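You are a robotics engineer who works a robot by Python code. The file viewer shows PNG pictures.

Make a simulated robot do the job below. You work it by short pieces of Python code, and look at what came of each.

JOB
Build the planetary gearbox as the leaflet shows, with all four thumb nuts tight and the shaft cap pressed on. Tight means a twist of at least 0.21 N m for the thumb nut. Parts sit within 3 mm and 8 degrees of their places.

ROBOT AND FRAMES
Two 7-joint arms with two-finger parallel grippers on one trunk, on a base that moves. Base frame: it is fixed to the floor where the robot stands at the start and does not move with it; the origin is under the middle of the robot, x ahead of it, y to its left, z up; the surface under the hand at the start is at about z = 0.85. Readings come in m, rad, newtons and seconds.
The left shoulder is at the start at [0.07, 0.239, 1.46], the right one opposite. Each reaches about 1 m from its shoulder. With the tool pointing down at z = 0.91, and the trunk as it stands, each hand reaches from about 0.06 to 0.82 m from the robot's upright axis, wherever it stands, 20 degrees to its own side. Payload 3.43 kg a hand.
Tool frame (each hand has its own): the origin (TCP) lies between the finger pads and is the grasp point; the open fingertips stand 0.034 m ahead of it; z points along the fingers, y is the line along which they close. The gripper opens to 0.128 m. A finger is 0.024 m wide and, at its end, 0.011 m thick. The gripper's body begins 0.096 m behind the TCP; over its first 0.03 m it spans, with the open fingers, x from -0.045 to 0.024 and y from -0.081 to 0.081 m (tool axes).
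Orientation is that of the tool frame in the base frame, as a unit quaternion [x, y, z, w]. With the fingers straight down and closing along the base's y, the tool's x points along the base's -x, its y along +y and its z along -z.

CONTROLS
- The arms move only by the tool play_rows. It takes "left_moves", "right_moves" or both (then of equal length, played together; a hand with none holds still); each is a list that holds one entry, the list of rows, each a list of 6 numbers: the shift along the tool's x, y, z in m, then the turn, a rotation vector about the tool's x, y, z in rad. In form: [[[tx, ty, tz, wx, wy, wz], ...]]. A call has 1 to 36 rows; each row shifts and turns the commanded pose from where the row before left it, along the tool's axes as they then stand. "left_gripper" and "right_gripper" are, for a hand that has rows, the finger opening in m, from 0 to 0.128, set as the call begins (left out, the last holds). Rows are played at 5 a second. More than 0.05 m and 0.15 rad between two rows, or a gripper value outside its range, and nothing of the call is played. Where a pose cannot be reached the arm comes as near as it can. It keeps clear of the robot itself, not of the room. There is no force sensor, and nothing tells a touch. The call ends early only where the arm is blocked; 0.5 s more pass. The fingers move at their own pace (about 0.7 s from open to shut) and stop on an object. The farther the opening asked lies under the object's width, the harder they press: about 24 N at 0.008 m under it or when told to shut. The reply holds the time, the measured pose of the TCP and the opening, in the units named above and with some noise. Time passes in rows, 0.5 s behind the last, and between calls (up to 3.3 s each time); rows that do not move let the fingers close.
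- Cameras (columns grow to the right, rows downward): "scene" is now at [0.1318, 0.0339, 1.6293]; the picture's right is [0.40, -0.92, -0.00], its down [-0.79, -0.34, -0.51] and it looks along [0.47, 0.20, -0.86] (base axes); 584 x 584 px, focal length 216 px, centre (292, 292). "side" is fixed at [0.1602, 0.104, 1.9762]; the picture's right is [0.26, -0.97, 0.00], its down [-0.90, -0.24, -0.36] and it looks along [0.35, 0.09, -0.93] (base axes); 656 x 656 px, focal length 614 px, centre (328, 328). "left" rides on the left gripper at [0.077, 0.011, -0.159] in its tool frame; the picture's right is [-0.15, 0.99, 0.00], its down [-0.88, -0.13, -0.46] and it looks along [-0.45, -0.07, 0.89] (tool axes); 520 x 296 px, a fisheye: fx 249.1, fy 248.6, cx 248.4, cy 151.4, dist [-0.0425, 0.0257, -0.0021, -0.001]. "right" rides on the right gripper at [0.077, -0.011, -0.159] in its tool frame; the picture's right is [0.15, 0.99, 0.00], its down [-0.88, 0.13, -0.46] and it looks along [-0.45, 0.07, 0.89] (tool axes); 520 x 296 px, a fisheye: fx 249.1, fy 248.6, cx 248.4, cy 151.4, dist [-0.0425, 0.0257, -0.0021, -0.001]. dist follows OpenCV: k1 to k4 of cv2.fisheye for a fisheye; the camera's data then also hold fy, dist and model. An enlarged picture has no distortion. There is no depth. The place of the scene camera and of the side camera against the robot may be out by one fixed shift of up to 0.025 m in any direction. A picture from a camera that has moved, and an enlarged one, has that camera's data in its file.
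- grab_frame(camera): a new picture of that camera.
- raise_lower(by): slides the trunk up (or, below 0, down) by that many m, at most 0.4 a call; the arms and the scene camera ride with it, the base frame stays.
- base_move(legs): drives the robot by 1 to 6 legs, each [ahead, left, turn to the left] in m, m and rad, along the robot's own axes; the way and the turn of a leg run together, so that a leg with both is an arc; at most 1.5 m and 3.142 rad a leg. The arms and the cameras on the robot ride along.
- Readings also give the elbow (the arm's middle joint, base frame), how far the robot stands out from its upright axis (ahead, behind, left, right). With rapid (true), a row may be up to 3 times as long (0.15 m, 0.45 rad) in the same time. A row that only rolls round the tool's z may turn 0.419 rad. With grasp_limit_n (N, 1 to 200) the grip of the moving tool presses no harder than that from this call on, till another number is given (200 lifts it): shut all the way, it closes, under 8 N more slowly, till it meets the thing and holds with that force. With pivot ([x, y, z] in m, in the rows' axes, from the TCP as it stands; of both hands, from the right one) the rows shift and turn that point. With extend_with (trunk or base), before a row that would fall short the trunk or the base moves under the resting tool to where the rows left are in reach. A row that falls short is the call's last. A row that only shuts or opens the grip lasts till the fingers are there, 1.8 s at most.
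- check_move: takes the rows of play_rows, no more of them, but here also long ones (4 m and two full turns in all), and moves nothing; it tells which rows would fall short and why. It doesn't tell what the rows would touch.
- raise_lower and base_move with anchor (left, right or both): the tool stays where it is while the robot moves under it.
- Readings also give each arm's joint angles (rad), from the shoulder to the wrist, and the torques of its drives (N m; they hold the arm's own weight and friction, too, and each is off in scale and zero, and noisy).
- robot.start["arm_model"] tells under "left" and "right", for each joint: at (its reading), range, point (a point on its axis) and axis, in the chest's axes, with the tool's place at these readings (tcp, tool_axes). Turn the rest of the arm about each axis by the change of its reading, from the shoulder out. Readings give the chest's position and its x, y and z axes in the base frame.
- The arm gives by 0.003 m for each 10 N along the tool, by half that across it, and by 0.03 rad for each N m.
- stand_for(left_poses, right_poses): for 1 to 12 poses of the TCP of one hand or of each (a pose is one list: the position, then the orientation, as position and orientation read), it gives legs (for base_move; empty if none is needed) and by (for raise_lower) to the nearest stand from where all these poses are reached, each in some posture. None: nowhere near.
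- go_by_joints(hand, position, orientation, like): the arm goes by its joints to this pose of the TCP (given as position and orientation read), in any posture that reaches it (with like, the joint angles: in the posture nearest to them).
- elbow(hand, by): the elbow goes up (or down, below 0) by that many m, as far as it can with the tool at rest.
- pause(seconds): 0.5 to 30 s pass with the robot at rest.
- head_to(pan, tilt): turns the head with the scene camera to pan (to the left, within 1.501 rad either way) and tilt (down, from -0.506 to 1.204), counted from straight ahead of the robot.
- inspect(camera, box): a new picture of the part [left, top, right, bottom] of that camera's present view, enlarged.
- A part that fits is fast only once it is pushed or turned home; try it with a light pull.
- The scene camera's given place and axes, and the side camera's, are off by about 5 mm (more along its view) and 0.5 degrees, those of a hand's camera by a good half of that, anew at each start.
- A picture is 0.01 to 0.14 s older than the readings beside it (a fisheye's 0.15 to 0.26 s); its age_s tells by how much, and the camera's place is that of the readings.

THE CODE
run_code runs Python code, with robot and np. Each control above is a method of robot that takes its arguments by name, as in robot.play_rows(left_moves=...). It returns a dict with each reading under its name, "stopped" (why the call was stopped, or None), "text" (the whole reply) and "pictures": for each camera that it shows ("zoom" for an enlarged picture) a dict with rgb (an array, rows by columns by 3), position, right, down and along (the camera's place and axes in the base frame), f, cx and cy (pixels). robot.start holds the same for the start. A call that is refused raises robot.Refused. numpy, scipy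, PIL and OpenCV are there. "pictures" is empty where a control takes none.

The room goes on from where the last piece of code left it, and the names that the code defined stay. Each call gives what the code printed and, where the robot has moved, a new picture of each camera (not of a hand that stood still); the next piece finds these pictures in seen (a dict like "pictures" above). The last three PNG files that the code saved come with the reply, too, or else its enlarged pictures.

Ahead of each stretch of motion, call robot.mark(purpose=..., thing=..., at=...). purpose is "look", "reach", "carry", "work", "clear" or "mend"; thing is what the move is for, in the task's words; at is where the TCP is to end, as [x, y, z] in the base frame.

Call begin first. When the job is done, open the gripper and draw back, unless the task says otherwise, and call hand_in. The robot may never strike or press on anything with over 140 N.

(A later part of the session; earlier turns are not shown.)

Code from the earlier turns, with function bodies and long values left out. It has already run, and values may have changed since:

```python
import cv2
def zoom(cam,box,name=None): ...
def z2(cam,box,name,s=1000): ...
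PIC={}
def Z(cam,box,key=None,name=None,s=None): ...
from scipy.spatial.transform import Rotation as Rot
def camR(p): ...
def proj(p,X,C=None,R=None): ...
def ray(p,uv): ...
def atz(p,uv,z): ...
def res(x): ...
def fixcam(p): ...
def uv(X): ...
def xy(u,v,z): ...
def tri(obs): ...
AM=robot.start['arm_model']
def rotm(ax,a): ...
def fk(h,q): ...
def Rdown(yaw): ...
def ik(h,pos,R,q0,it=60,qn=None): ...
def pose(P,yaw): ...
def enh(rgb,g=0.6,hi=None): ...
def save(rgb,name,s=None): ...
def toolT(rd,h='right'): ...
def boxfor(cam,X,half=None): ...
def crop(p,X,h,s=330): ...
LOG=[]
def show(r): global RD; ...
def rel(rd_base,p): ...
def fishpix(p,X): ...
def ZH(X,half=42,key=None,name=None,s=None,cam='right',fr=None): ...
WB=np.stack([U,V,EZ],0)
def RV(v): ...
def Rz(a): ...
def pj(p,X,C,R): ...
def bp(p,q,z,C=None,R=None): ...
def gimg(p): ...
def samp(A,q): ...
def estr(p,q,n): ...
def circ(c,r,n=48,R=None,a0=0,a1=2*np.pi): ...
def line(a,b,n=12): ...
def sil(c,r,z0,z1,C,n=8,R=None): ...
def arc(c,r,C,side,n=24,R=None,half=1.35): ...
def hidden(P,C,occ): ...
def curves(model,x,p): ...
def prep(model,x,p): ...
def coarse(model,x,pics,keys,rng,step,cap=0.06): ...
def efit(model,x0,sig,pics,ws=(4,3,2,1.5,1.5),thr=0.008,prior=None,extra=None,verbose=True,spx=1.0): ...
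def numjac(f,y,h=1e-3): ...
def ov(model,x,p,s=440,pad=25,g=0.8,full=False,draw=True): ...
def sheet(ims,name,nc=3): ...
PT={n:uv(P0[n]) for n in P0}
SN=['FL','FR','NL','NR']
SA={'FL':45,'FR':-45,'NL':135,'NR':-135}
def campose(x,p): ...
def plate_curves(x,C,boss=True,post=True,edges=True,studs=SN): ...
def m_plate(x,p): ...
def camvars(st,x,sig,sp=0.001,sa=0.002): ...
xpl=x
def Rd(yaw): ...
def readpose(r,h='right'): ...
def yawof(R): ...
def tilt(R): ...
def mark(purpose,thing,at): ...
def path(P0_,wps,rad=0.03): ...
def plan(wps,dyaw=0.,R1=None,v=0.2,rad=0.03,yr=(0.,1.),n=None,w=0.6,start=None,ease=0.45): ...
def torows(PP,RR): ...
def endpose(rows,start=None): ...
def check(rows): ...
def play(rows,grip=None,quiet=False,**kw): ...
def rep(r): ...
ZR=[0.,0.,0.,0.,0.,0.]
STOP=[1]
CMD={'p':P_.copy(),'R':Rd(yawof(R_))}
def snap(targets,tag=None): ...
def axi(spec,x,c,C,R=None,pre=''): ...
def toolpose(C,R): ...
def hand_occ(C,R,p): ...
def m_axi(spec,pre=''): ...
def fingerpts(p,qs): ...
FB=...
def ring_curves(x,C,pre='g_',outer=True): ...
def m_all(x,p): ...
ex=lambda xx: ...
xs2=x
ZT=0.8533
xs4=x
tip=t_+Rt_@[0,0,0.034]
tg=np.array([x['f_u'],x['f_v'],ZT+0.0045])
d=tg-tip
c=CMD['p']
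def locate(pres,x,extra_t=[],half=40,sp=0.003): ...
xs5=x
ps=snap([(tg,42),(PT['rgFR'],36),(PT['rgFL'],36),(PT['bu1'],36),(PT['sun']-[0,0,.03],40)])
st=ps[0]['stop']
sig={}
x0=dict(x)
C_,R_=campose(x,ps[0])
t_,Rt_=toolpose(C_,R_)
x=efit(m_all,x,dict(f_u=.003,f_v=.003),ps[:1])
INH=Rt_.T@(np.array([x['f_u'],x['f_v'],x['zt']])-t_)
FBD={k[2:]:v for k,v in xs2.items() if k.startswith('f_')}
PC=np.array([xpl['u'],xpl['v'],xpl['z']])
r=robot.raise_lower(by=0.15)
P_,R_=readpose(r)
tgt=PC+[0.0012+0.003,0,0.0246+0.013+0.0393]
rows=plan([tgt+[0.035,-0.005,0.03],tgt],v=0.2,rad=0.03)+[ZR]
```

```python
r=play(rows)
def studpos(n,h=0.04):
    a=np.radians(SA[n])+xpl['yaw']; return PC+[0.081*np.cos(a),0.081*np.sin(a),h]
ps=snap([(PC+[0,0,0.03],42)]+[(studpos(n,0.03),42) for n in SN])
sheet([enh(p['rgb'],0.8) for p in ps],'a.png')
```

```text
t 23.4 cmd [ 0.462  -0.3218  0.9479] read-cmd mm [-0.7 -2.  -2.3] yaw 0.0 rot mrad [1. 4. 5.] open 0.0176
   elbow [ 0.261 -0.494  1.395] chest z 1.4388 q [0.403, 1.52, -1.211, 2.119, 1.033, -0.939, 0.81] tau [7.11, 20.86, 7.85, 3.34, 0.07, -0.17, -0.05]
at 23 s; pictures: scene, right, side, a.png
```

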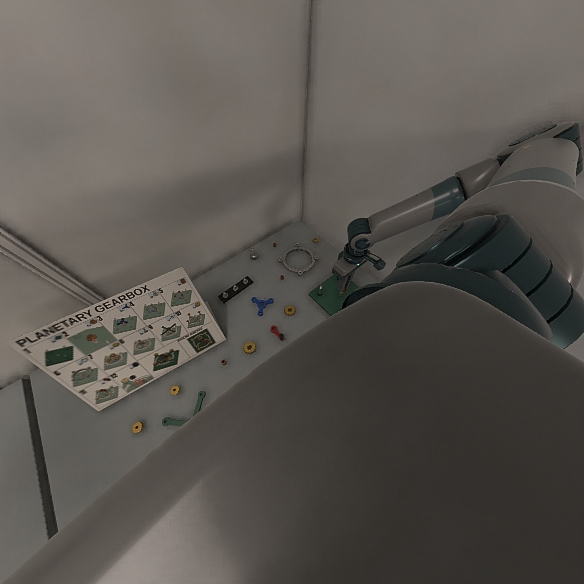

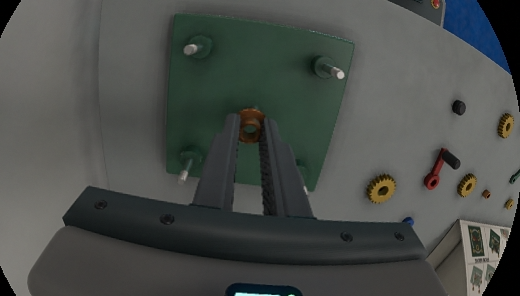

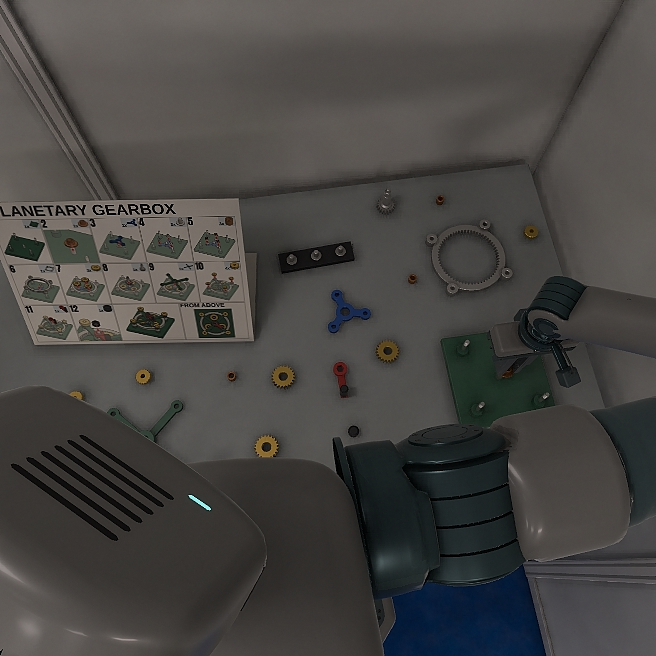

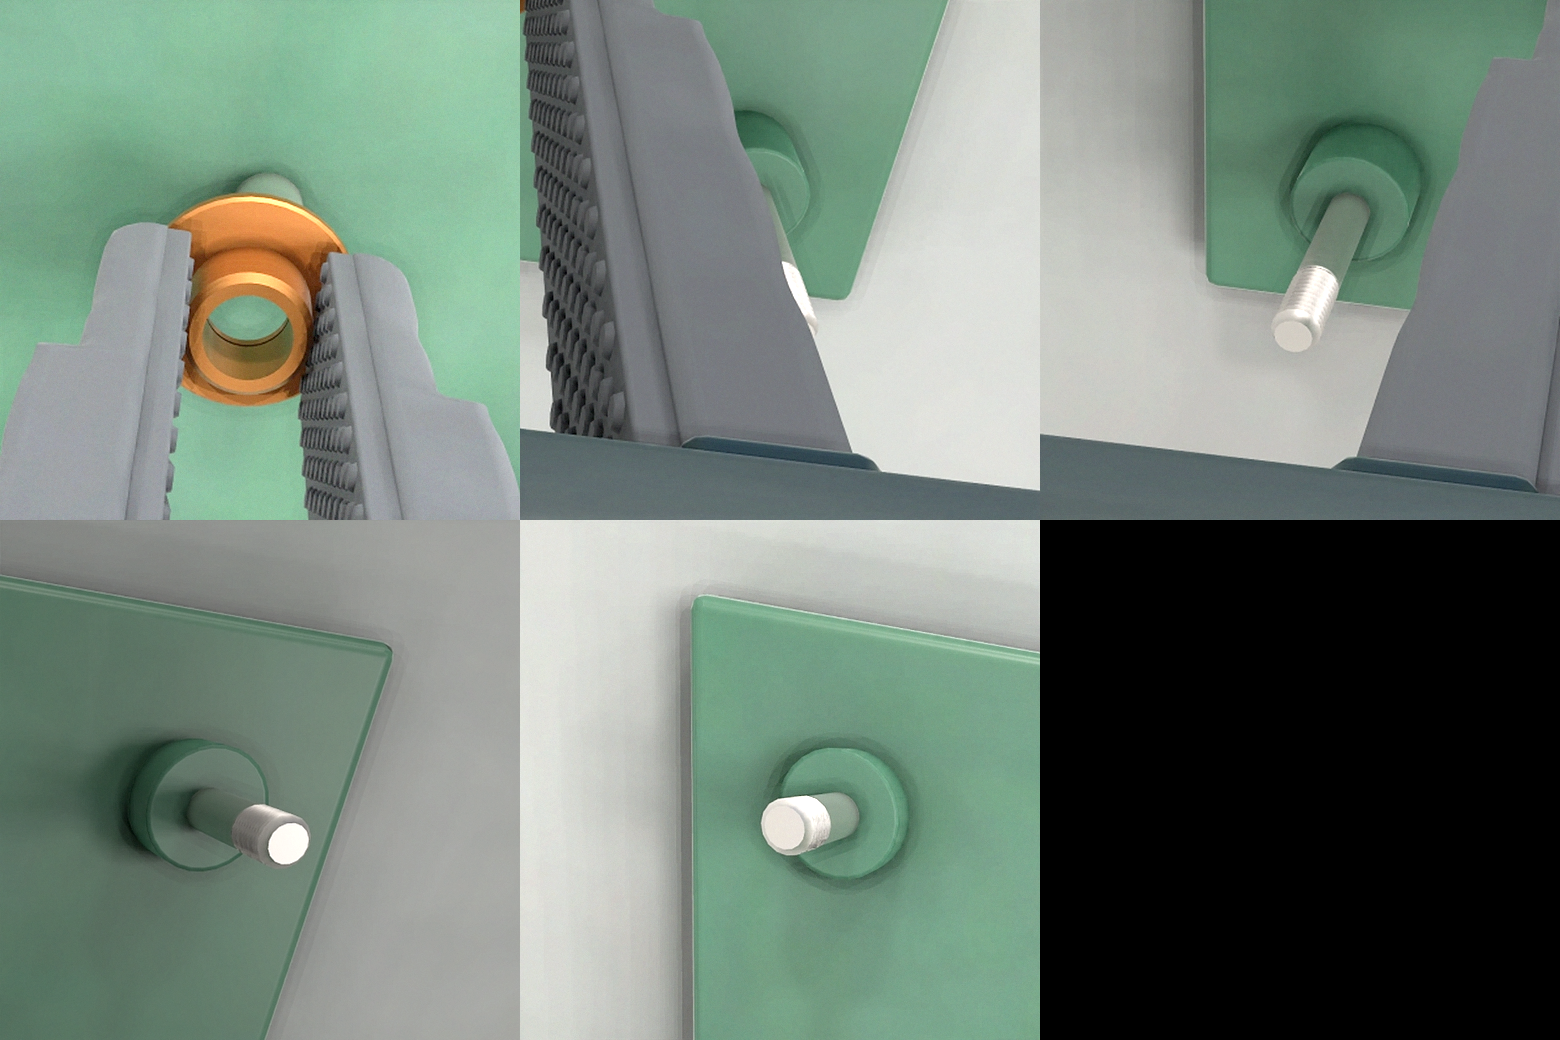

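```python
print(RD['text'])
def chestT(rd): return WB@np.array(rd['chest position']), WB@np.array(rd['chest axes']).T
def sim(q0,rd,rows,start,wts=None,pull=0.,qn=None,sub=2):
    cp,cR=chestT(rd); q=np.array(q0,float); P_,R_=start; rg=np.array(AM['right']['range']); out=[]
    p0,R0,_,_=fk('right',q); off=p0-cR.T@(P_-cp); Ro=R0@(cR.T@R_).T
    W=np.ones(7) if wts is None else np.array(wts,float)
    for r in rows:
        for s in range(sub):
            Pn=P_+R_@np.array(r[:3])*(s+1)/sub; Rn=R_@RV(np.array(r[3:])*(s+1)/sub)
            for it in range(4):
                p,Rc,pts,axs=fk('right',q)
                e=np.r_[cR.T@(Pn-cp)+off-p,0.3*Rot.from_matrix(Ro@cR.T@Rn@Rc.T).as_rotvec()]
                J=np.vstack([np.cross(axs,p-pts).T,0.3*axs.T]); act=W.copy()
                for _2 in range(3):
                    Jp=(J*act).T@np.linalg.inv((J*act)@J.T+1e-6*np.eye(6)); dq=Jp@e
                    if pull and it==0: dq=dq+(np.eye(7)-Jp@J)@((qn-q)*(act>0))*pull
                    bad=((q+dq<rg[:,0]-0.008)&(dq<0))|((q+dq>rg[:,1])&(dq>0))
                    if not (bad&(act>0)).any(): break
                    act=np.where(bad,0,act)
                q=q+dq
        P_,R_=Pn,Rn; out.append(cp+cR@fk('right',q)[2][3])
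    return q,np.array(out)
prev=[l for l in LOG if 'right_joint angles' in l][-2]
q,E=sim(prev['right_joint angles'],prev,rows,(np.array([0.8603,-0.3998,1.0407]),CMD['R'])); print(q,E[-1],RD['right_joint angles'],uv(RD['right_elbow']))
print(E)
p=Z('scene',[480,70,584,174]); save(enh(p['rgb'],0.8),'b.png',700)
```

```text
time_s: 23.4
left_position: [0.4417, 0.7833, 1.3484]
left_orientation: [-0.222, 0.975, 0.0, -0.001]
left_opening: 0.1281
left_joint angles: [1.607, 0.908, -1.22, 1.693, 1.642, -1.943, 0.805]
left_joint torques: [22.66, -1.68, 8.0, -0.8, 0.06, 0.09, -0.06]
left_elbow: [0.1343, 0.8611, 1.4596]
right_position: [0.5515, -0.1163, 0.9456]
right_orientation: [-0.203, 0.979, 0.0, -0.002]
right_opening: 0.0176
right_joint angles: [0.403, 1.52, -1.211, 2.119, 1.033, -0.939, 0.81]
right_joint torques: [7.11, 20.86, 7.85, 3.34, 0.07, -0.17, -0.05]
right_elbow: [0.4347, -0.3518, 1.3952]
right joints allow a turn about the tool's z of: [2.094, -3.84]
trunk travel left (down, up): [-0.92, 0.02]
robot x, y, heading: [0.054, 0.2024, 0.449]
stands out: [0.659, 0.299, 0.64, 0.74]
chest position: [0.0562, 0.2033, 1.4388]
chest axes: [[0.9011, 0.4336, -0.0029], [-0.4336, 0.9011, 0.0006], [0.0029, 0.0007, 1.0]]
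head pan, tilt: [-0.75, 1.002]
[ 0.448   1.5261 -1.2509  2.1321  1.0326 -0.9424  0.8168] [ 0.26   -0.4968  1.3966] [0.403, 1.52, -1.211, 2.119, 1.033, -0.939, 0.81] [ 0.2614 -0.4944  1.3952]
[[ 0.5166 -0.349   1.3196]
 [ 0.4907 -0.3729  1.314 ]
 [ 0.4566 -0.4003  1.3109]
 [ 0.4214 -0.4247  1.3127]
 [ 0.3893 -0.4441  1.3191]
 [ 0.3601 -0.4597  1.3292]
 [ 0.3338 -0.4723  1.3422]
 [ 0.3105 -0.482   1.3573]
 [ 0.2903 -0.4892  1.3735]
 [ 0.2734 -0.4943  1.3897]
 [ 0.2638 -0.4964  1.3977]
 [ 0.2608 -0.4968  1.3974]
 [ 0.26   -0.4968  1.3966]
 [ 0.26   -0.4968  1.3966]]
at 23 s; pictures: b.png
```

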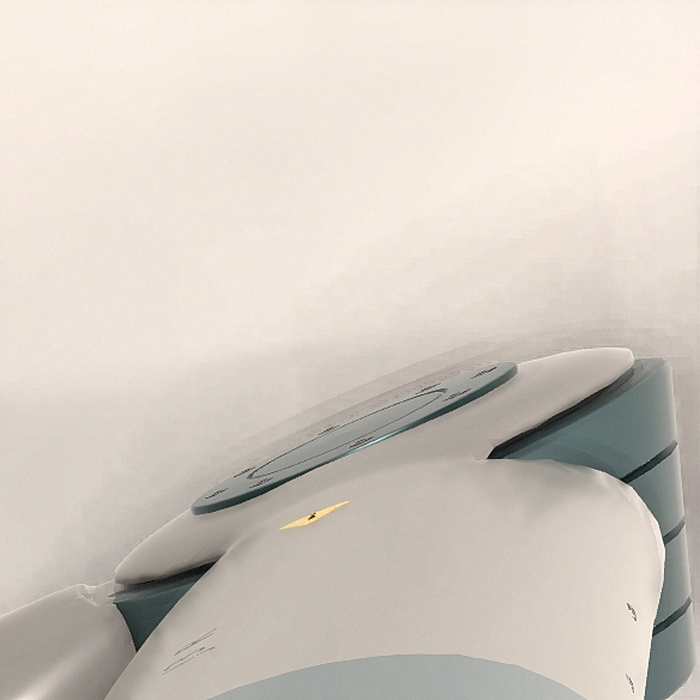

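```python
ps_hi=ps
mark('carry','flanged bushing',PC+[0,0,0.039])
r=robot.elbow(hand='right',by=-0.25); STOP[0]+=1; RD=r; LOG.append({k:v for k,v in r.items() if k!='pictures'}); rep(r); print(r['stopped'],r['stands out'])
ps=snap([(PC+[0,0,0.03],42)]+[(studpos(n,0.03),42) for n in SN])
def plate_curves(x,C,boss=True,post=True,studs=SN,edges=True):
    c0=np.array([x['u'],x['v'],x['z']]); cs=[]; occ=[]
    for n in SN:
        a=np.radians(SA[n])+x['yaw']; c=c0+x['Rs']*np.array([np.cos(a),np.sin(a),0])
        if n in studs: cs+=[circ(c+[0,0,x['hs']],x['rst'],32),sil(c,x['rs'],x['hs']-0.014,x['hs']-0.002,C,8),arc(c+[0,0,x['hs2']],x['rs'],C,'far',12)]
        if boss: cs+=[circ(c+[0,0,x['hb']],x['rb'],40),arc(c,x['rb0'],C,'near',14,half=1.2)]
        occ+=[('cyl',c,x['rs']-3e-4,0,x['hs2']-2e-4),('cyl',c,x['rb']-3e-4,0,x['hb']-3e-4)]
    if post:
        cs+=[circ(c0+[0,0,x['hp']],x['rpt'],36),sil(c0,x['rp'],0.004,x['hp']-0.002,C,8),arc(c0,x['rp'],C,'near',10)]; occ+=[('cyl',c0,x['rp']-3e-4,0,x['hp']-0.001)]
    if edges:
        Rp=Rz(x['yaw']); h=x['hw']
        for k in range(4):
            Rk=Rp@Rz(k*np.pi/2); n_=Rk[:,0]
            if (C-c0)@n_<h: cs.append(line(c0+Rk@[h,-h+0.005,-x['de']],c0+Rk@[h,h-0.005,-x['de']],40))
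            else: cs.append(line(c0+Rk@[h,-h+0.005,-1],c0+Rk@[h,h-0.005,-1],40))
    return cs,occ
def held(x,C,R,spec,pre='h_'):
    t,Rt=toolpose(C,R); c=t+Rt@[x['hx'],x['hy'],x['hz']]
    Rp=Rt@RV([x['ha'],x['hb_'],0])@np.diag([-1.,1,-1])@Rz(x.get('hyaw',0))
    return c,Rp
HELD={'spec':FB}
def m_pl(x,p):
    C,R=campose(x,p); cs,occ=plate_curves(x,C,**p.get('pk',{})); occ+=hand_occ(C,R,p)
    if HELD.get('spec') and p.get('held',True) and 'open' in p:
        c,Rp=held(x,C,R,None); a,b=axi(HELD['spec'],x,c,C,Rp,'h_'); occ+=b; cs+=a
    return C,R,cs,occ
x={k:v for k,v in xpl.items() if not k.startswith(('_','right_','left_','scene_'))}
x.update(rst=0.003,hs=0.055,hs2=0.0537,hw=0.0895,de=0.0007,rpt=0.0046,hp=0.025,Rs=0.081,hx=INH[0],hy=INH[1],hz=INH[2],ha=0.,hb_=-0.008)
x.update({'h_'+k:v for k,v in FBD.items()})
allp=ps_hi+ps; sig={}
for P_ in (ps_hi,ps):
    st=P_[0]['stop']; camvars(st,x,sig,0.003,0.004)
x0=dict(x)
for P_ in (ps_hi,ps):
    st=P_[0]['stop']; x=coarse(m_pl,x,P_[1:],[st+'_x',st+'_y',st+'_z'],[.007,.005,.006],[.0004,.0004,.0006]); print([x[st+'_'+a] for a in 'xyz'])
sheet([ov(m_pl,x,p,520,full=True) for p in ps],'a.png')
```

```text
t 27.2 cmd [ 0.462  -0.3218  0.9479] read-cmd mm [ 0.3 -2.8 -2.4] yaw 0.0 rot mrad [2. 2. 5.] open 0.0176
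   elbow [ 0.124 -0.371  1.146] chest z 1.441 q [-0.414, 0.747, 0.3, 2.115, 0.813, -1.749, 0.213] tau [3.09, 16.7, 7.92, 6.23, -0.09, -0.15, -0.14]
None [0.66, 0.299, 0.64, 0.617]
[np.float64(-0.00019999999999999706), np.float64(0.00020000000000000226), np.float64(0.001199999999999998)]
[np.float64(-0.0009999999999999974), np.float64(0.0006000000000000024), np.float64(0.0023999999999999976)]
at 27 s; pictures: scene, side, a.png
```

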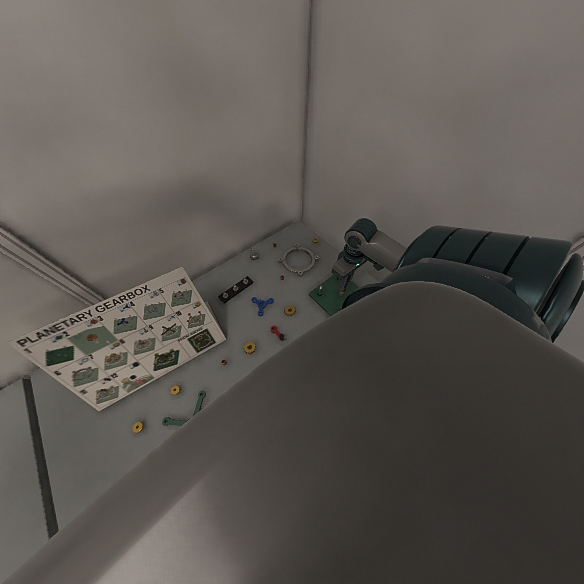

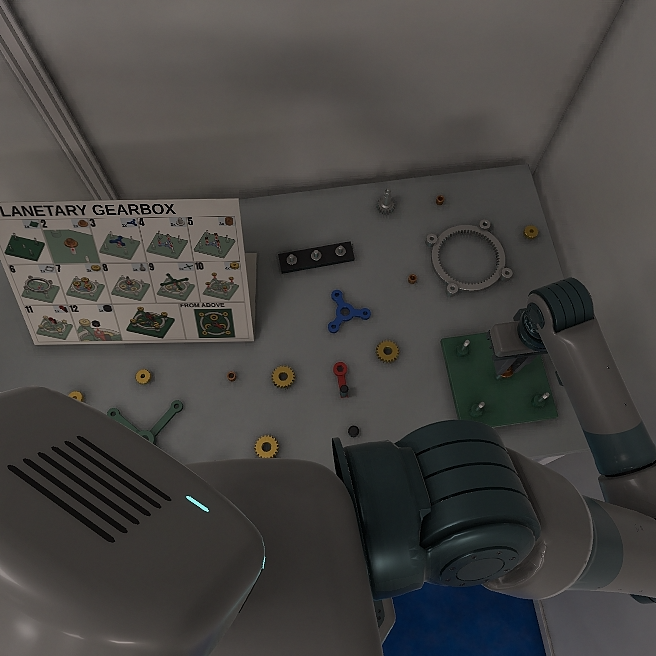

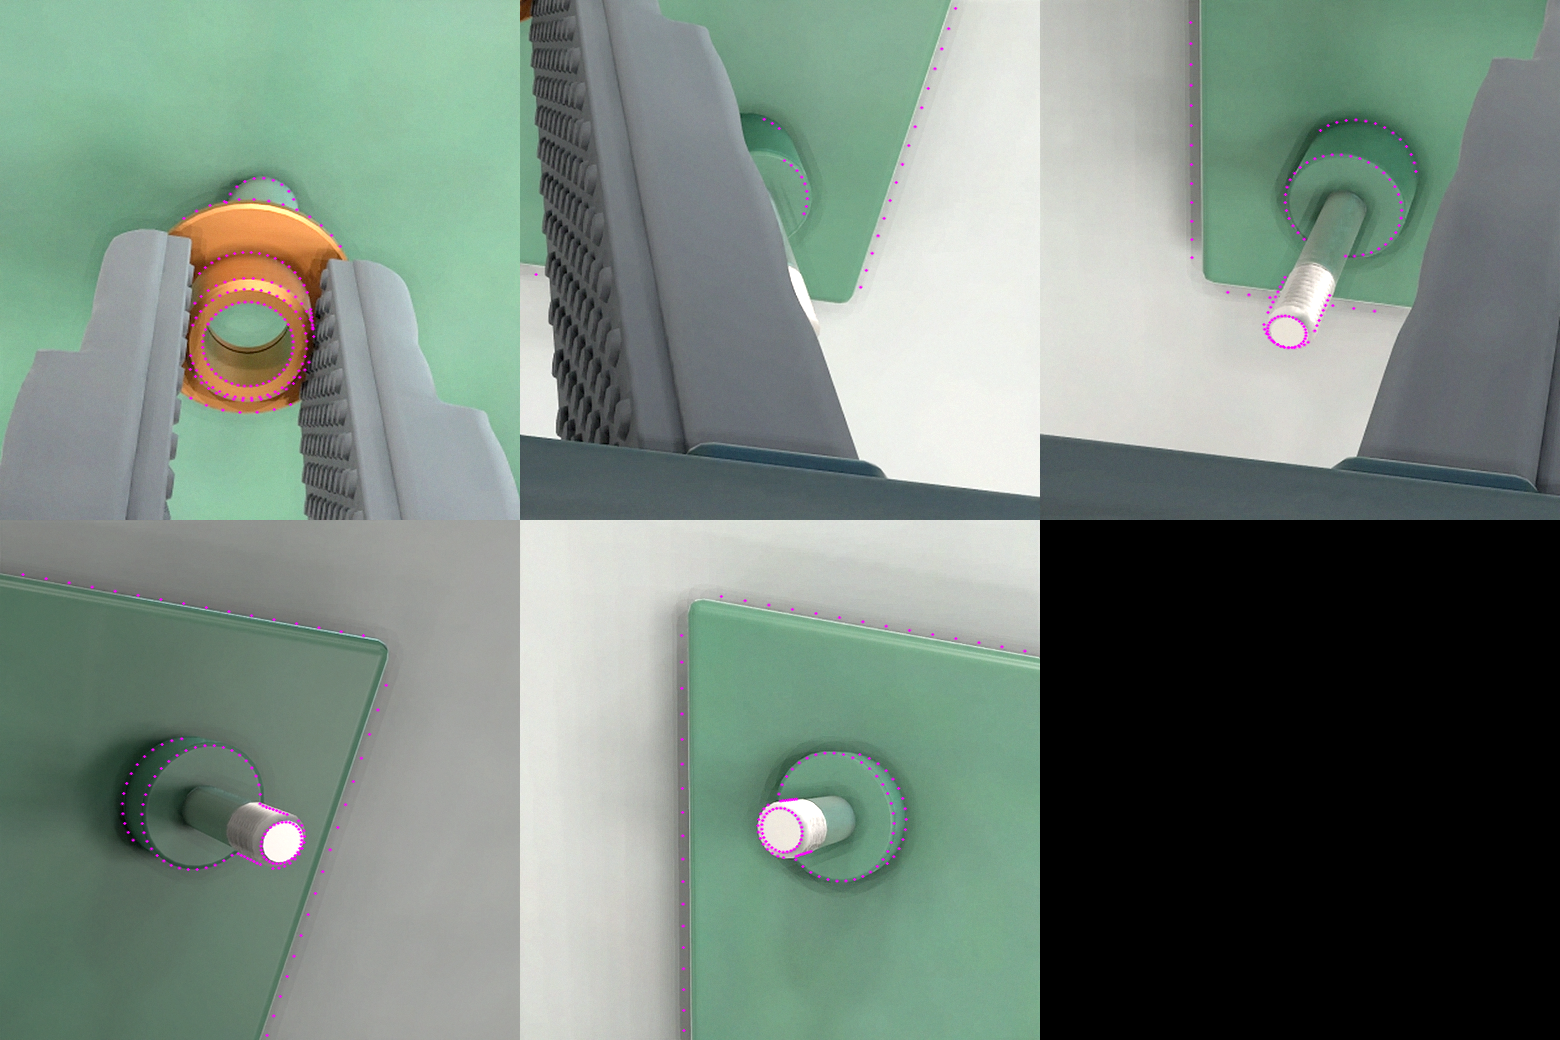

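```python
x['hw']=0.088; x0['hw']=0.088
old=[PIC[k] for k in ['r0_base','r0_c','l0_rf','side0_FL','side0_FR','side0_NL','side0_NR']]
for st in ('right','left'): camvars(st,x0,sig,0.002,0.003); x.update({k:v for k,v in xpl.items() if k.startswith(st+'_')})
sig.update(u=.001,v=.001,z=.001,yaw=.005,hs=.001,hs2=.001,rst=.0003,rs=.0002,hb=.001,rb=.0003,rb0=.0003,hp=.001,rpt=.0003,rp=.0002,hw=.001,hx=.001,hy=.001,hz=.0004,ha=.01,hb_=.01)
x=efit(m_pl,x,sig,allp+old,ws=(4,3,2,1.5),prior=x0)
xp2=x
def report(x,p):
    C,R=campose(x,p); t,Rt=toolpose(C,R); c,Rp=held(x,C,R,None)
    print(p['stop'],'tcp',t,'yaw %.2f'%np.degrees(yawof(Rt)),'tool tilt',(tilt(Rt)*1e3).round(1),'| part - plate centre mm',((c-[x['u'],x['v'],x['z']])*1e3).round(2),'part axis',(Rp[:2,2]*1e3).round(1),'tcp-cmd',((t-p['cmd'][0])*1e3).round(1))
    return c,Rp,t,Rt
report(x,ps_hi[0]); c,Rp,t_,Rt_=report(x,ps[0])
sheet([ov(m_pl,x,p,520,pad=10) for p in ps]+[ov(m_pl,x,PIC['r0_c'],520,pad=10)],'a.png')
```

```text
n 3207 rms 0.43 s8_x=-0.97(0.13) s8_y=0.21(0.14) s8_z=2.13(0.27) s8_a=0.81(0.45) s8_b=-2.58(0.49) s8_c=-2.16(0.35) s9_x=-2.00(0.13) s9_y=0.60(0.14) s9_z=2.80(0.27) s9_a=1.64(0.44) s9_b=-4.75(0.49) s9_c=-3.91(0.34) right_x=0.38(0.15) right_y=0.28(0.28) right_z=2.18(0.31) right_a=-2.73(0.93) right_b=7.73(0.39) right_c=-3.70(0.57) left_x=0.33(0.82) left_y=-1.36(0.59) left_z=0.37(0.84) left_a=3.66(1.09) left_b=1.25(1.08) left_c=-1.68(1.01) u=457.64(0.07) v=-321.55(0.10) z=871.06(0.28) yaw=-0.59(0.28) hs=56.07(0.09) hs2=54.36(0.12) rst=2.93(0.01) rs=3.88(0.02) hb=14.80(0.09) rb=10.55(0.02) rb0=10.54(0.03) hp=25.34(0.12) rpt=4.86(0.03) rp=5.87(0.03) hw=88.39(0.03) hx=1.20(0.08) hy=-0.13(0.05) hz=39.10(0.18) ha=-1.87(3.48) hb_=-6.26(2.23)
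s8 tcp [ 0.4612 -0.3244  0.9481] yaw 0.04 tool tilt [2.4 2. ] | part - plate centre mm [ 2.26 -2.92 37.95] part axis [-4.2 -4.2] tcp-cmd [-0.8 -2.7  0.2]
s9 tcp [ 0.4613 -0.3238  0.9486] yaw 0.06 tool tilt [4.4 0.5] | part - plate centre mm [ 2.47 -2.18 38.45] part axis [-5.7 -6.3] tcp-cmd [-0.7 -2.   0.7]
at 27 s; pictures: a.png
```

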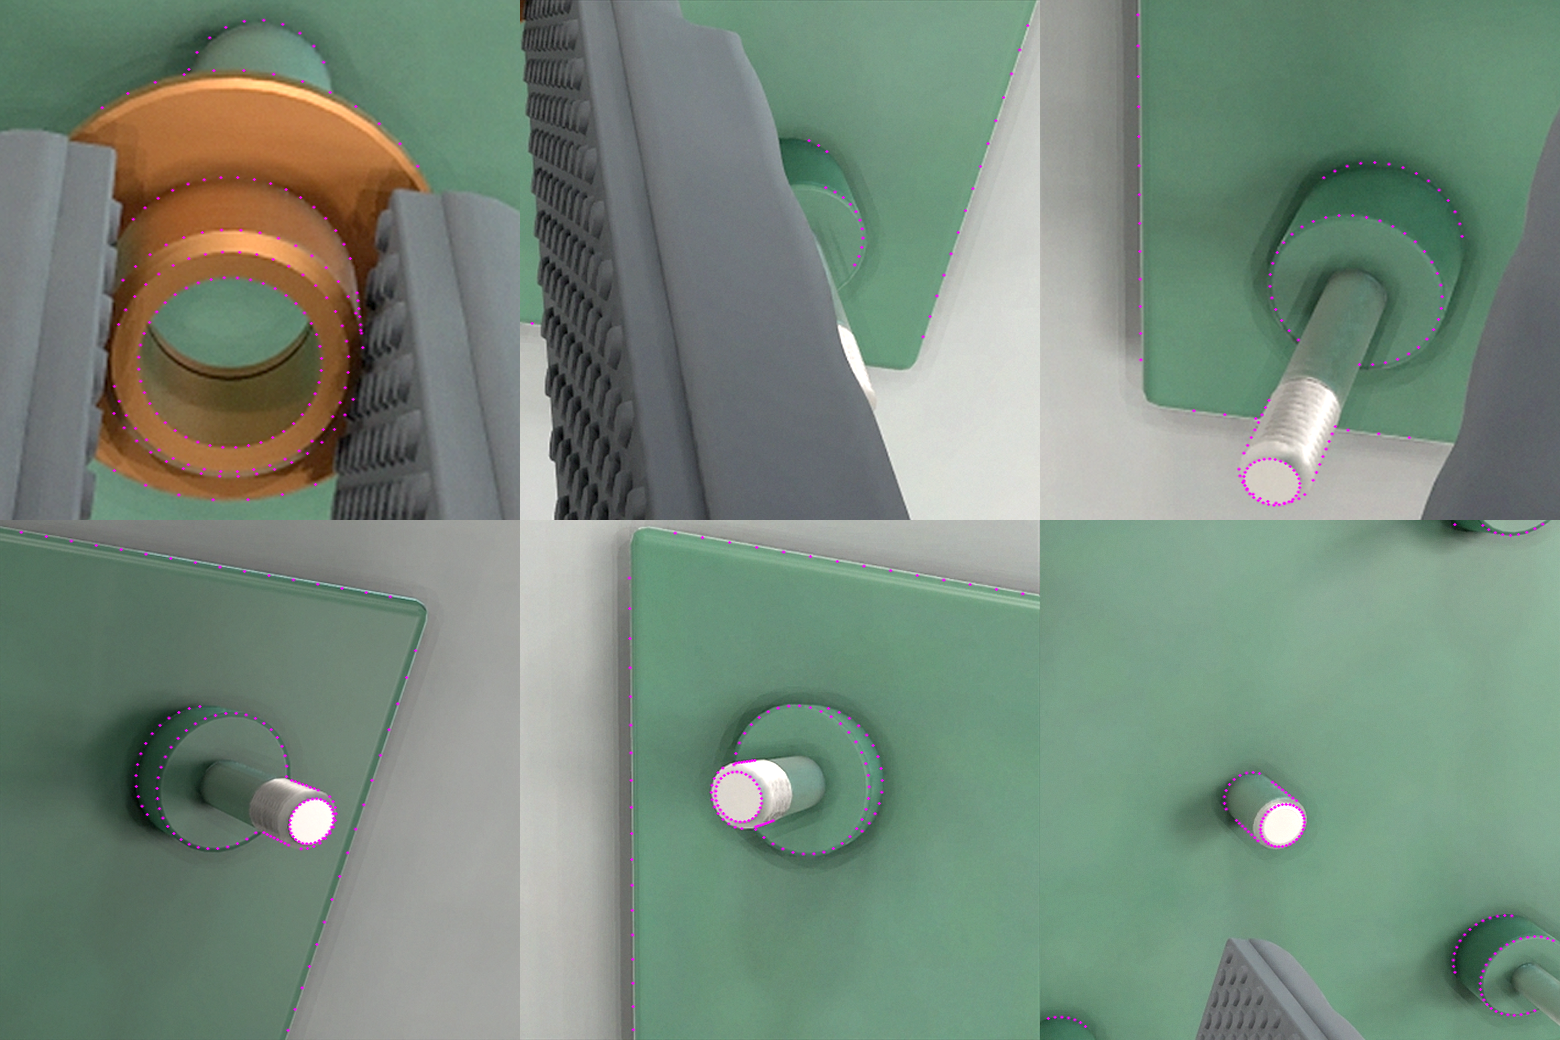

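```python
PC=np.array([x['u'],x['v'],x['z']])
XP={k:v for k,v in xp2.items() if not (k.startswith(('_','right_','left_','s8_','s9_')))}
def platefit(ps,x,free=None,model=None,verbose=False,use=None):
    model=model or m_pl; st=ps[0]['stop']; x=dict(x); sig={}; camvars(st,x,sig,0.003,0.004); x0=dict(x)
    x=coarse(model,x,use or ps[1:],[st+'_x',st+'_y',st+'_z'],[.006,.005,.005],[.0004,.0004,.0006])
    sig.update(free or {})
    x=efit(model,x,sig,ps,ws=(4,3,2,1.5),prior=x0,verbose=verbose); print('fit n',x['_n'],'rms %.2f'%x['_rms'],' '.join('%s=%.2f'%(k,x[k]*1e3) for k in (free or {})))
    return x
HF=dict(hx=.001,hy=.0005,hz=.0003,ha=.005,hb_=.01)
d=PC+[0,0,0.0275]-c
rows=plan([CMD['p']+[d[0],d[1],d[2]*0.6],CMD['p']+d],n=4,rad=0.004)+[ZR]
r=play(rows)
ps=snap([(PC+[0,0,0.03],42)]+[(studpos(n,0.03),42) for n in SN[1:]])
x=platefit(ps,XP,HF); c,Rp,t_,Rt_=report(x,ps[0])
sheet([ov(m_pl,x,p,520,pad=10) for p in ps[:3]],'a.png')
```

```text
t 28.4 cmd [ 0.4596 -0.3196  0.937 ] read-cmd mm [-0.3 -1.4 -0.3] yaw 0.0 rot mrad [1. 4. 5.] open 0.0176
   elbow [ 0.124 -0.369  1.142] chest z 1.441 q [-0.419, 0.735, 0.284, 2.108, 0.792, -1.733, 0.211] tau [1.94, 16.07, 8.06, 5.82, -0.11, 0.0, -0.16]
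fit n 534 rms 0.41 hx=1.22 hy=-0.18 hz=39.08 ha=-1.36 hb_=-6.93
s10 tcp [ 0.4588 -0.3205  0.9399] yaw 0.01 tool tilt [2.3 2.5] | part - plate centre mm [-0.11  0.95 29.78] part axis [-4.4 -3.7] tcp-cmd [-0.7 -0.9  2.9]
at 28 s; pictures: scene, right, side, a.png
```

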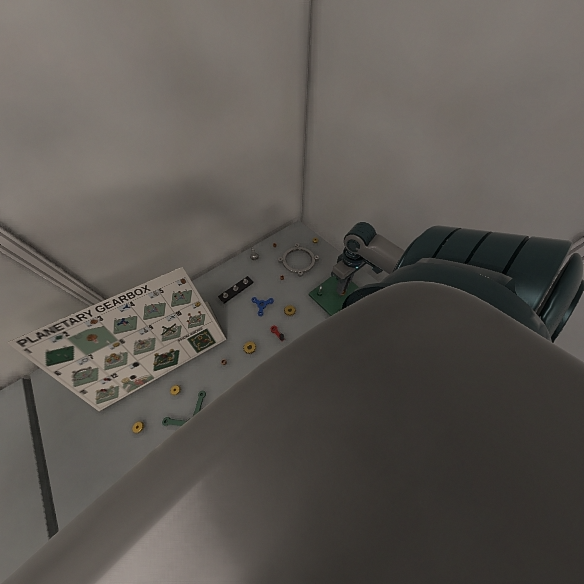

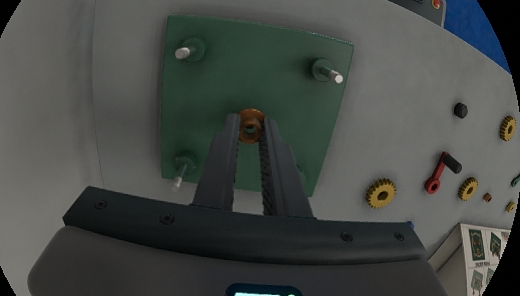

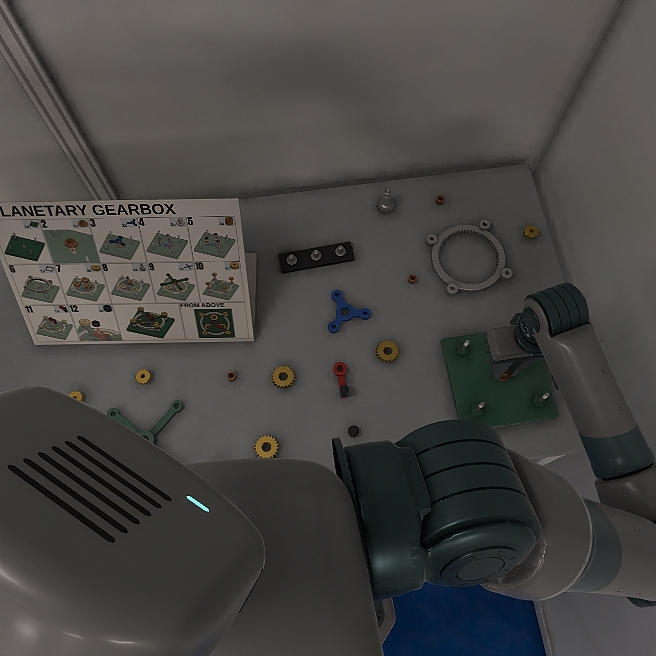

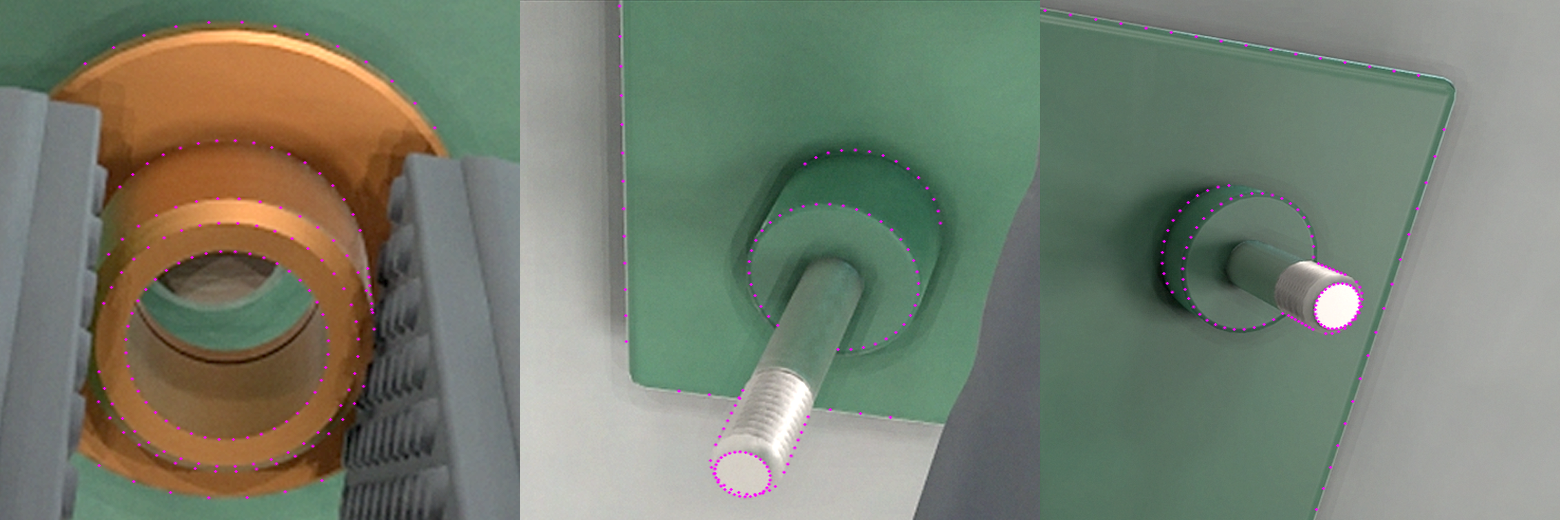

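```python
d=PC+[0,0,0.0]-c
c0=CMD['p']
rows=plan([c0+[d[0],d[1],-0.003],c0+[d[0],d[1],-0.008]],n=4,rad=0.001,ease=0)
rows+=plan([c0+d],n=4,start=endpose(rows))+[ZR]
r=play(rows)
ps=snap([(PC+[0,0,0.008],42)]+[(studpos(n,0.03),42) for n in SN[1:]])
x=platefit(ps,XP,dict(HF,hz=0.002)); c,Rp,t_,Rt_=report(x,ps[0])
sheet([ov(m_pl,x,p,520,pad=10) for p in ps[:3]],'a.png')
```

```text
t 30.3 cmd [ 0.4597 -0.3205  0.9072] read-cmd mm [-0.1 -0.6  1.4] yaw 0.0 rot mrad [2. 8. 3.] open 0.0176
   elbow [ 0.123 -0.362  1.135] chest z 1.4411 q [-0.414, 0.714, 0.241, 2.047, 0.75, -1.672, 0.183] tau [2.62, 14.92, 6.32, 5.81, 0.13, 0.25, -0.16]
fit n 442 rms 0.47 hx=1.26 hy=-0.18 hz=39.16 ha=-1.19 hb_=-0.69
s11 tcp [ 0.4593 -0.3214  0.9122] yaw 0.02 tool tilt [0.8 4.5] | part - plate centre mm [ 0.18 -0.04  1.95] part axis [ 3.9 -2. ] tcp-cmd [-0.4 -0.9  4.9]
at 30 s; pictures: scene, right, side, a.png
```

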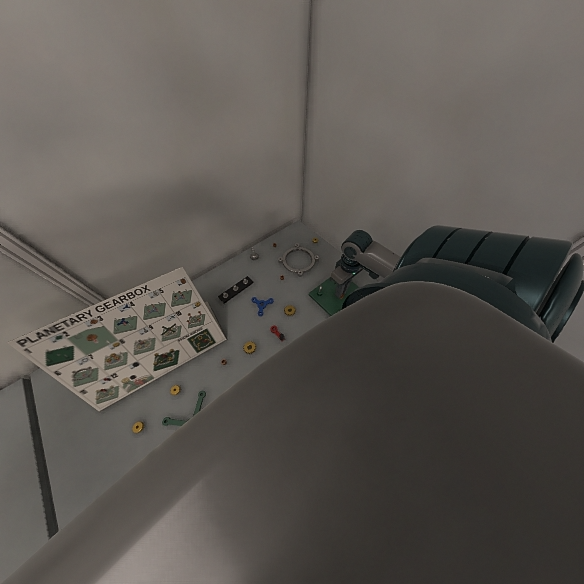

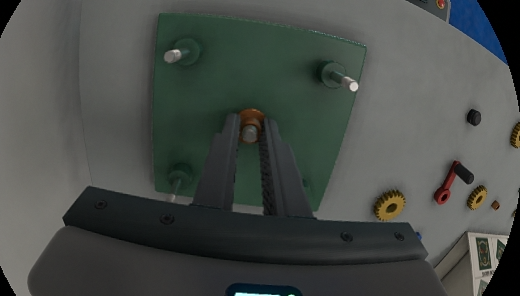

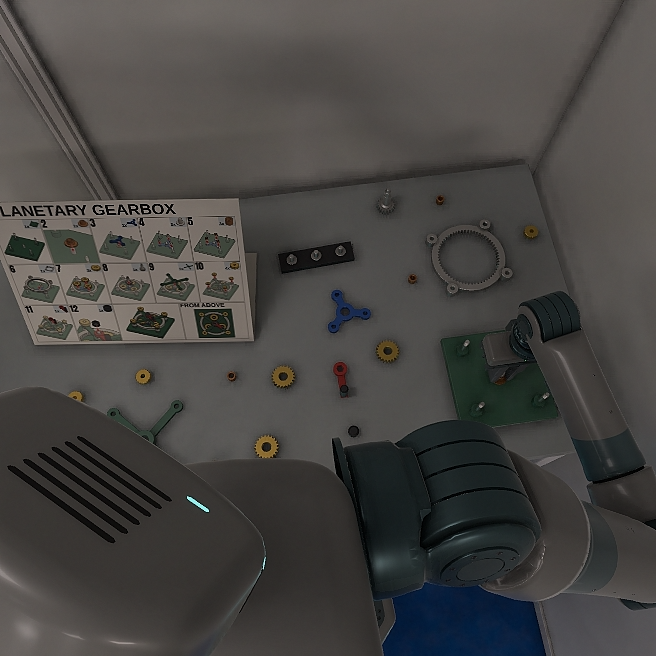

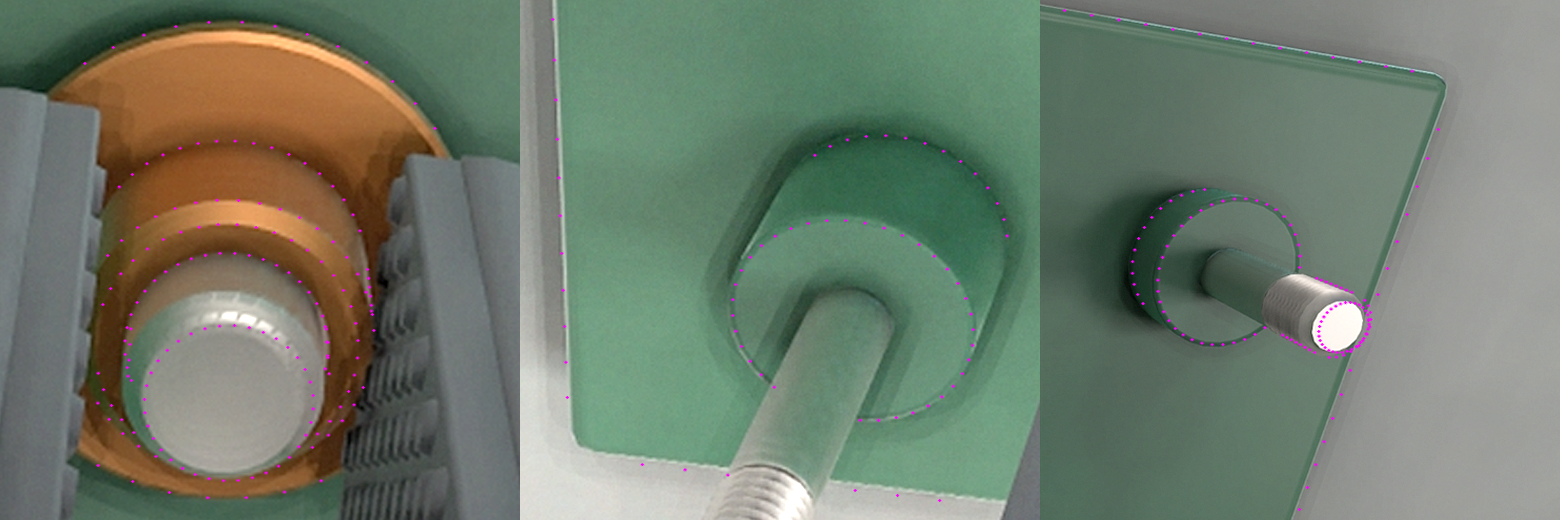

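```python
st=ps[0]['stop']; print([x[st+'_'+a] for a in 'xyzabc'])
def platefit(ps,x,free=None,model=None,verbose=False,use=None,rz=0.008):
    model=model or m_pl; st=ps[0]['stop']; x=dict(x); sig={}; camvars(st,x,sig,0.004,0.005); x0=dict(x); use=use or ps[1:]
    best=None
    # search along the line of sight and across it, keep the best refined fit
    for dz in np.arange(-rz,rz+1e-9,0.002):
        y=dict(x); p=ps[0]; al=p['Rt'][:,2]/-p['Rt'][2,2]
        y[st+'_x']=-al[0]*dz*0.5; y[st+'_y']=-al[1]*dz*0.5; y[st+'_z']=dz
        y=coarse(model,y,use,[st+'_x',st+'_y'],[.006,.005],[.0004,.0004]); sc=score(model,y,use)
        if best is None: best=[]
        best.append((sc,y))
    best.sort(key=lambda a:-a[0]); res_=[]
    for sc,y in best[:3]:
        y=efit(model,y,sig,use,ws=(6,4,2.5,1.5),prior=x0,verbose=False); res_.append((score(model,y,use),y))
    res_.sort(key=lambda a:-a[0]); x=res_[0][1]
    sig.update(free or {})
    x=efit(model,x,sig,ps,ws=(3,2,1.5),prior=x0,verbose=verbose)
    print('fit n',x['_n'],'rms %.2f'%x['_rms'],'scores',[round(a[0],3) for a in res_],'cam',[round(x[st+'_'+a]*1e3,1) for a in 'xyzabc'],' '.join('%s=%.2f'%(k,x[k]*1e3) for k in (free or {})))
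    return x
def score(model,x,pics,cap=0.06):
    s=[]
    for p in pics:
        c=prep(model,x,p)
        if c is None or c[2].sum()==0: continue
        q,n,ok=c; s.append(np.sqrt(np.minimum(estr(p,q[ok],n[ok]),cap)/cap))
    return float(np.concatenate(s).mean())
x=platefit(ps,XP,dict(HF,hz=0.002)); c,Rp,t_,Rt_=report(x,ps[0])
sheet([ov(m_pl,x,p,600,pad=10) for p in ps[:4]],'a.png',2)
```

```text
[np.float64(-0.000561378467910733), np.float64(0.0011159356402032864), np.float64(0.0050986873169779), np.float64(0.001084247190832556), np.float64(-0.0036010064153704237), np.float64(-0.002227512108694829)]
fit n 487 rms 0.43 scores [0.913, 0.913, 0.683] cam [np.float64(-0.9), np.float64(1.3), np.float64(6.0), np.float64(2.2), np.float64(-5.4), np.float64(-2.2)] hx=1.26 hy=-0.18 hz=39.18 ha=-1.18 hb_=-0.48
s11 tcp [ 0.4592 -0.3211  0.9132] yaw 0.02 tool tilt [1.9 2.7] | part - plate centre mm [0.2  0.32 3.  ] part axis [ 2.2 -3.1] tcp-cmd [-0.5 -0.6  6. ]
at 30 s; pictures: a.png
```

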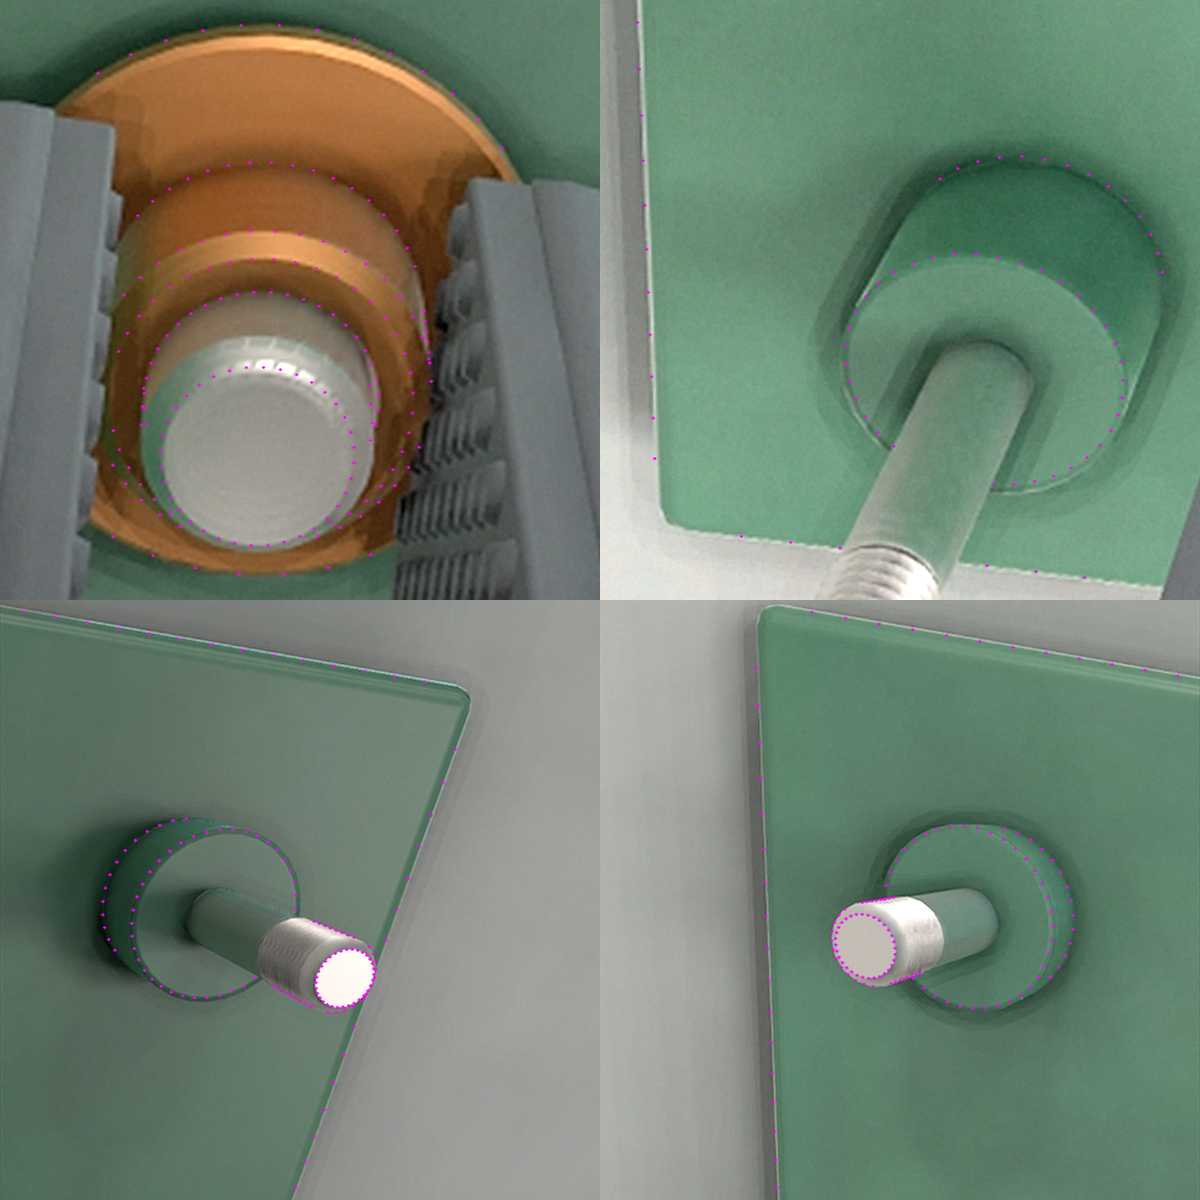

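```python
STOP[0]+=1
ps2=snap([(PC+[0,0,0.008],42)]+[(studpos(n,0.03),42) for n in SN[1:]])
print(ps[0]['position'],ps2[0]['position'],ps[0]['age_s'],ps2[0]['age_s'],seen['right']['position'])
x=platefit(ps2,XP,dict(HF,hz=0.002)); c,Rp,t_,Rt_=report(x,ps2[0])
print([(l.get('time_s')) for l in LOG])
```

```text
[ 0.4838 -0.1564  1.0667] [ 0.4838 -0.1564  1.0667] 0.188 0.188 [ 0.4838 -0.1564  1.0667]
fit n 491 rms 0.44 scores [0.915, 0.915, 0.676] cam [np.float64(-0.9), np.float64(1.3), np.float64(6.0), np.float64(2.2), np.float64(-5.6), np.float64(-2.2)] hx=1.27 hy=-0.19 hz=39.15 ha=-1.28 hb_=-0.24
s12 tcp [ 0.4592 -0.3211  0.9132] yaw 0.02 tool tilt [1.9 2.6] | part - plate centre mm [0.2  0.32 3.03] part axis [ 2.3 -3.2] tcp-cmd [-0.5 -0.6  6. ]
[2.5, 4.3, 7.3, 11.1, 12.4, 12.9, 15.0, 16.7, 19.6, 23.4, 27.2, 28.4, 30.3]
at 30 s; pictures: 188_zoom.png, 189_zoom.png, 190_zoom.png
```

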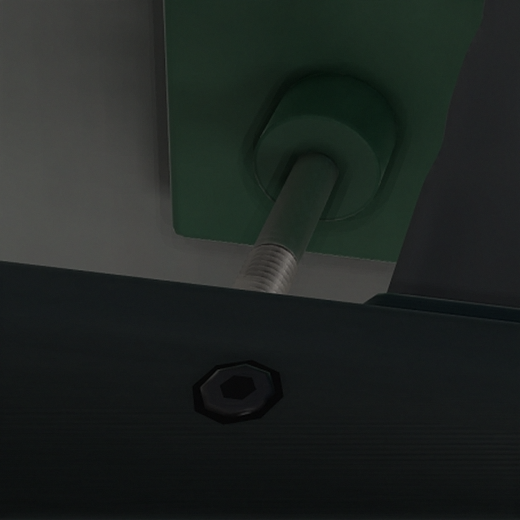

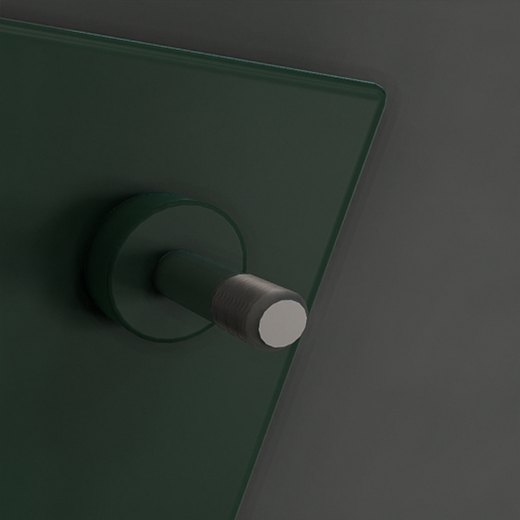

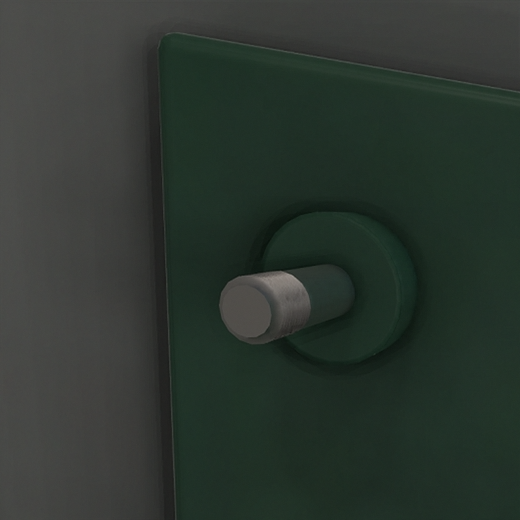

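```python
def settle(s=0.5,quiet=False):
    r=robot.pause(seconds=s); STOP[0]+=1; globals()['RD']=r; LOG.append({k:v for k,v in r.items() if k!='pictures'})
    if not quiet: rep(r)
    return r
settle()
ps=snap([(PC+[0,0,0.008],42)]+[(studpos(n,0.03),42) for n in SN[1:]])
x=platefit(ps,XP,dict(HF,hz=0.002)); c,Rp,t_,Rt_=report(x,ps[0])
p=Z('side',[470,340,540,410]); 
sheet([ov(m_pl,x,ps[0],600,pad=10),cv2.resize(enh(p['rgb'],0.8),(600,600),interpolation=cv2.INTER_CUBIC)],'a.png',2)
```

```text
t 30.8 cmd [ 0.4597 -0.3205  0.9072] read-cmd mm [ 0.  -0.5  1.2] yaw 0.0 rot mrad [-1.  4.  3.] open 0.0173
   elbow [ 0.123 -0.362  1.135] chest z 1.4411 q [-0.414, 0.712, 0.241, 2.047, 0.749, -1.672, 0.183] tau [2.41, 14.55, 6.15, 5.89, 0.3, 0.12, -0.09]
fit n 473 rms 0.47 scores [0.925, 0.836, 0.804] cam [np.float64(-0.9), np.float64(1.5), np.float64(3.6), np.float64(1.3), np.float64(-5.4), np.float64(-2.1)] hx=1.12 hy=-0.17 hz=39.11 ha=-1.47 hb_=-8.07
s13 tcp [ 0.4593 -0.321   0.9106] yaw 0.03 tool tilt [0.3 2.4] | part - plate centre mm [0.44 0.34 0.41] part axis [-5.6 -1.8] tcp-cmd [-0.4 -0.5  3.3]
at 31 s; pictures: scene, side, a.png
```

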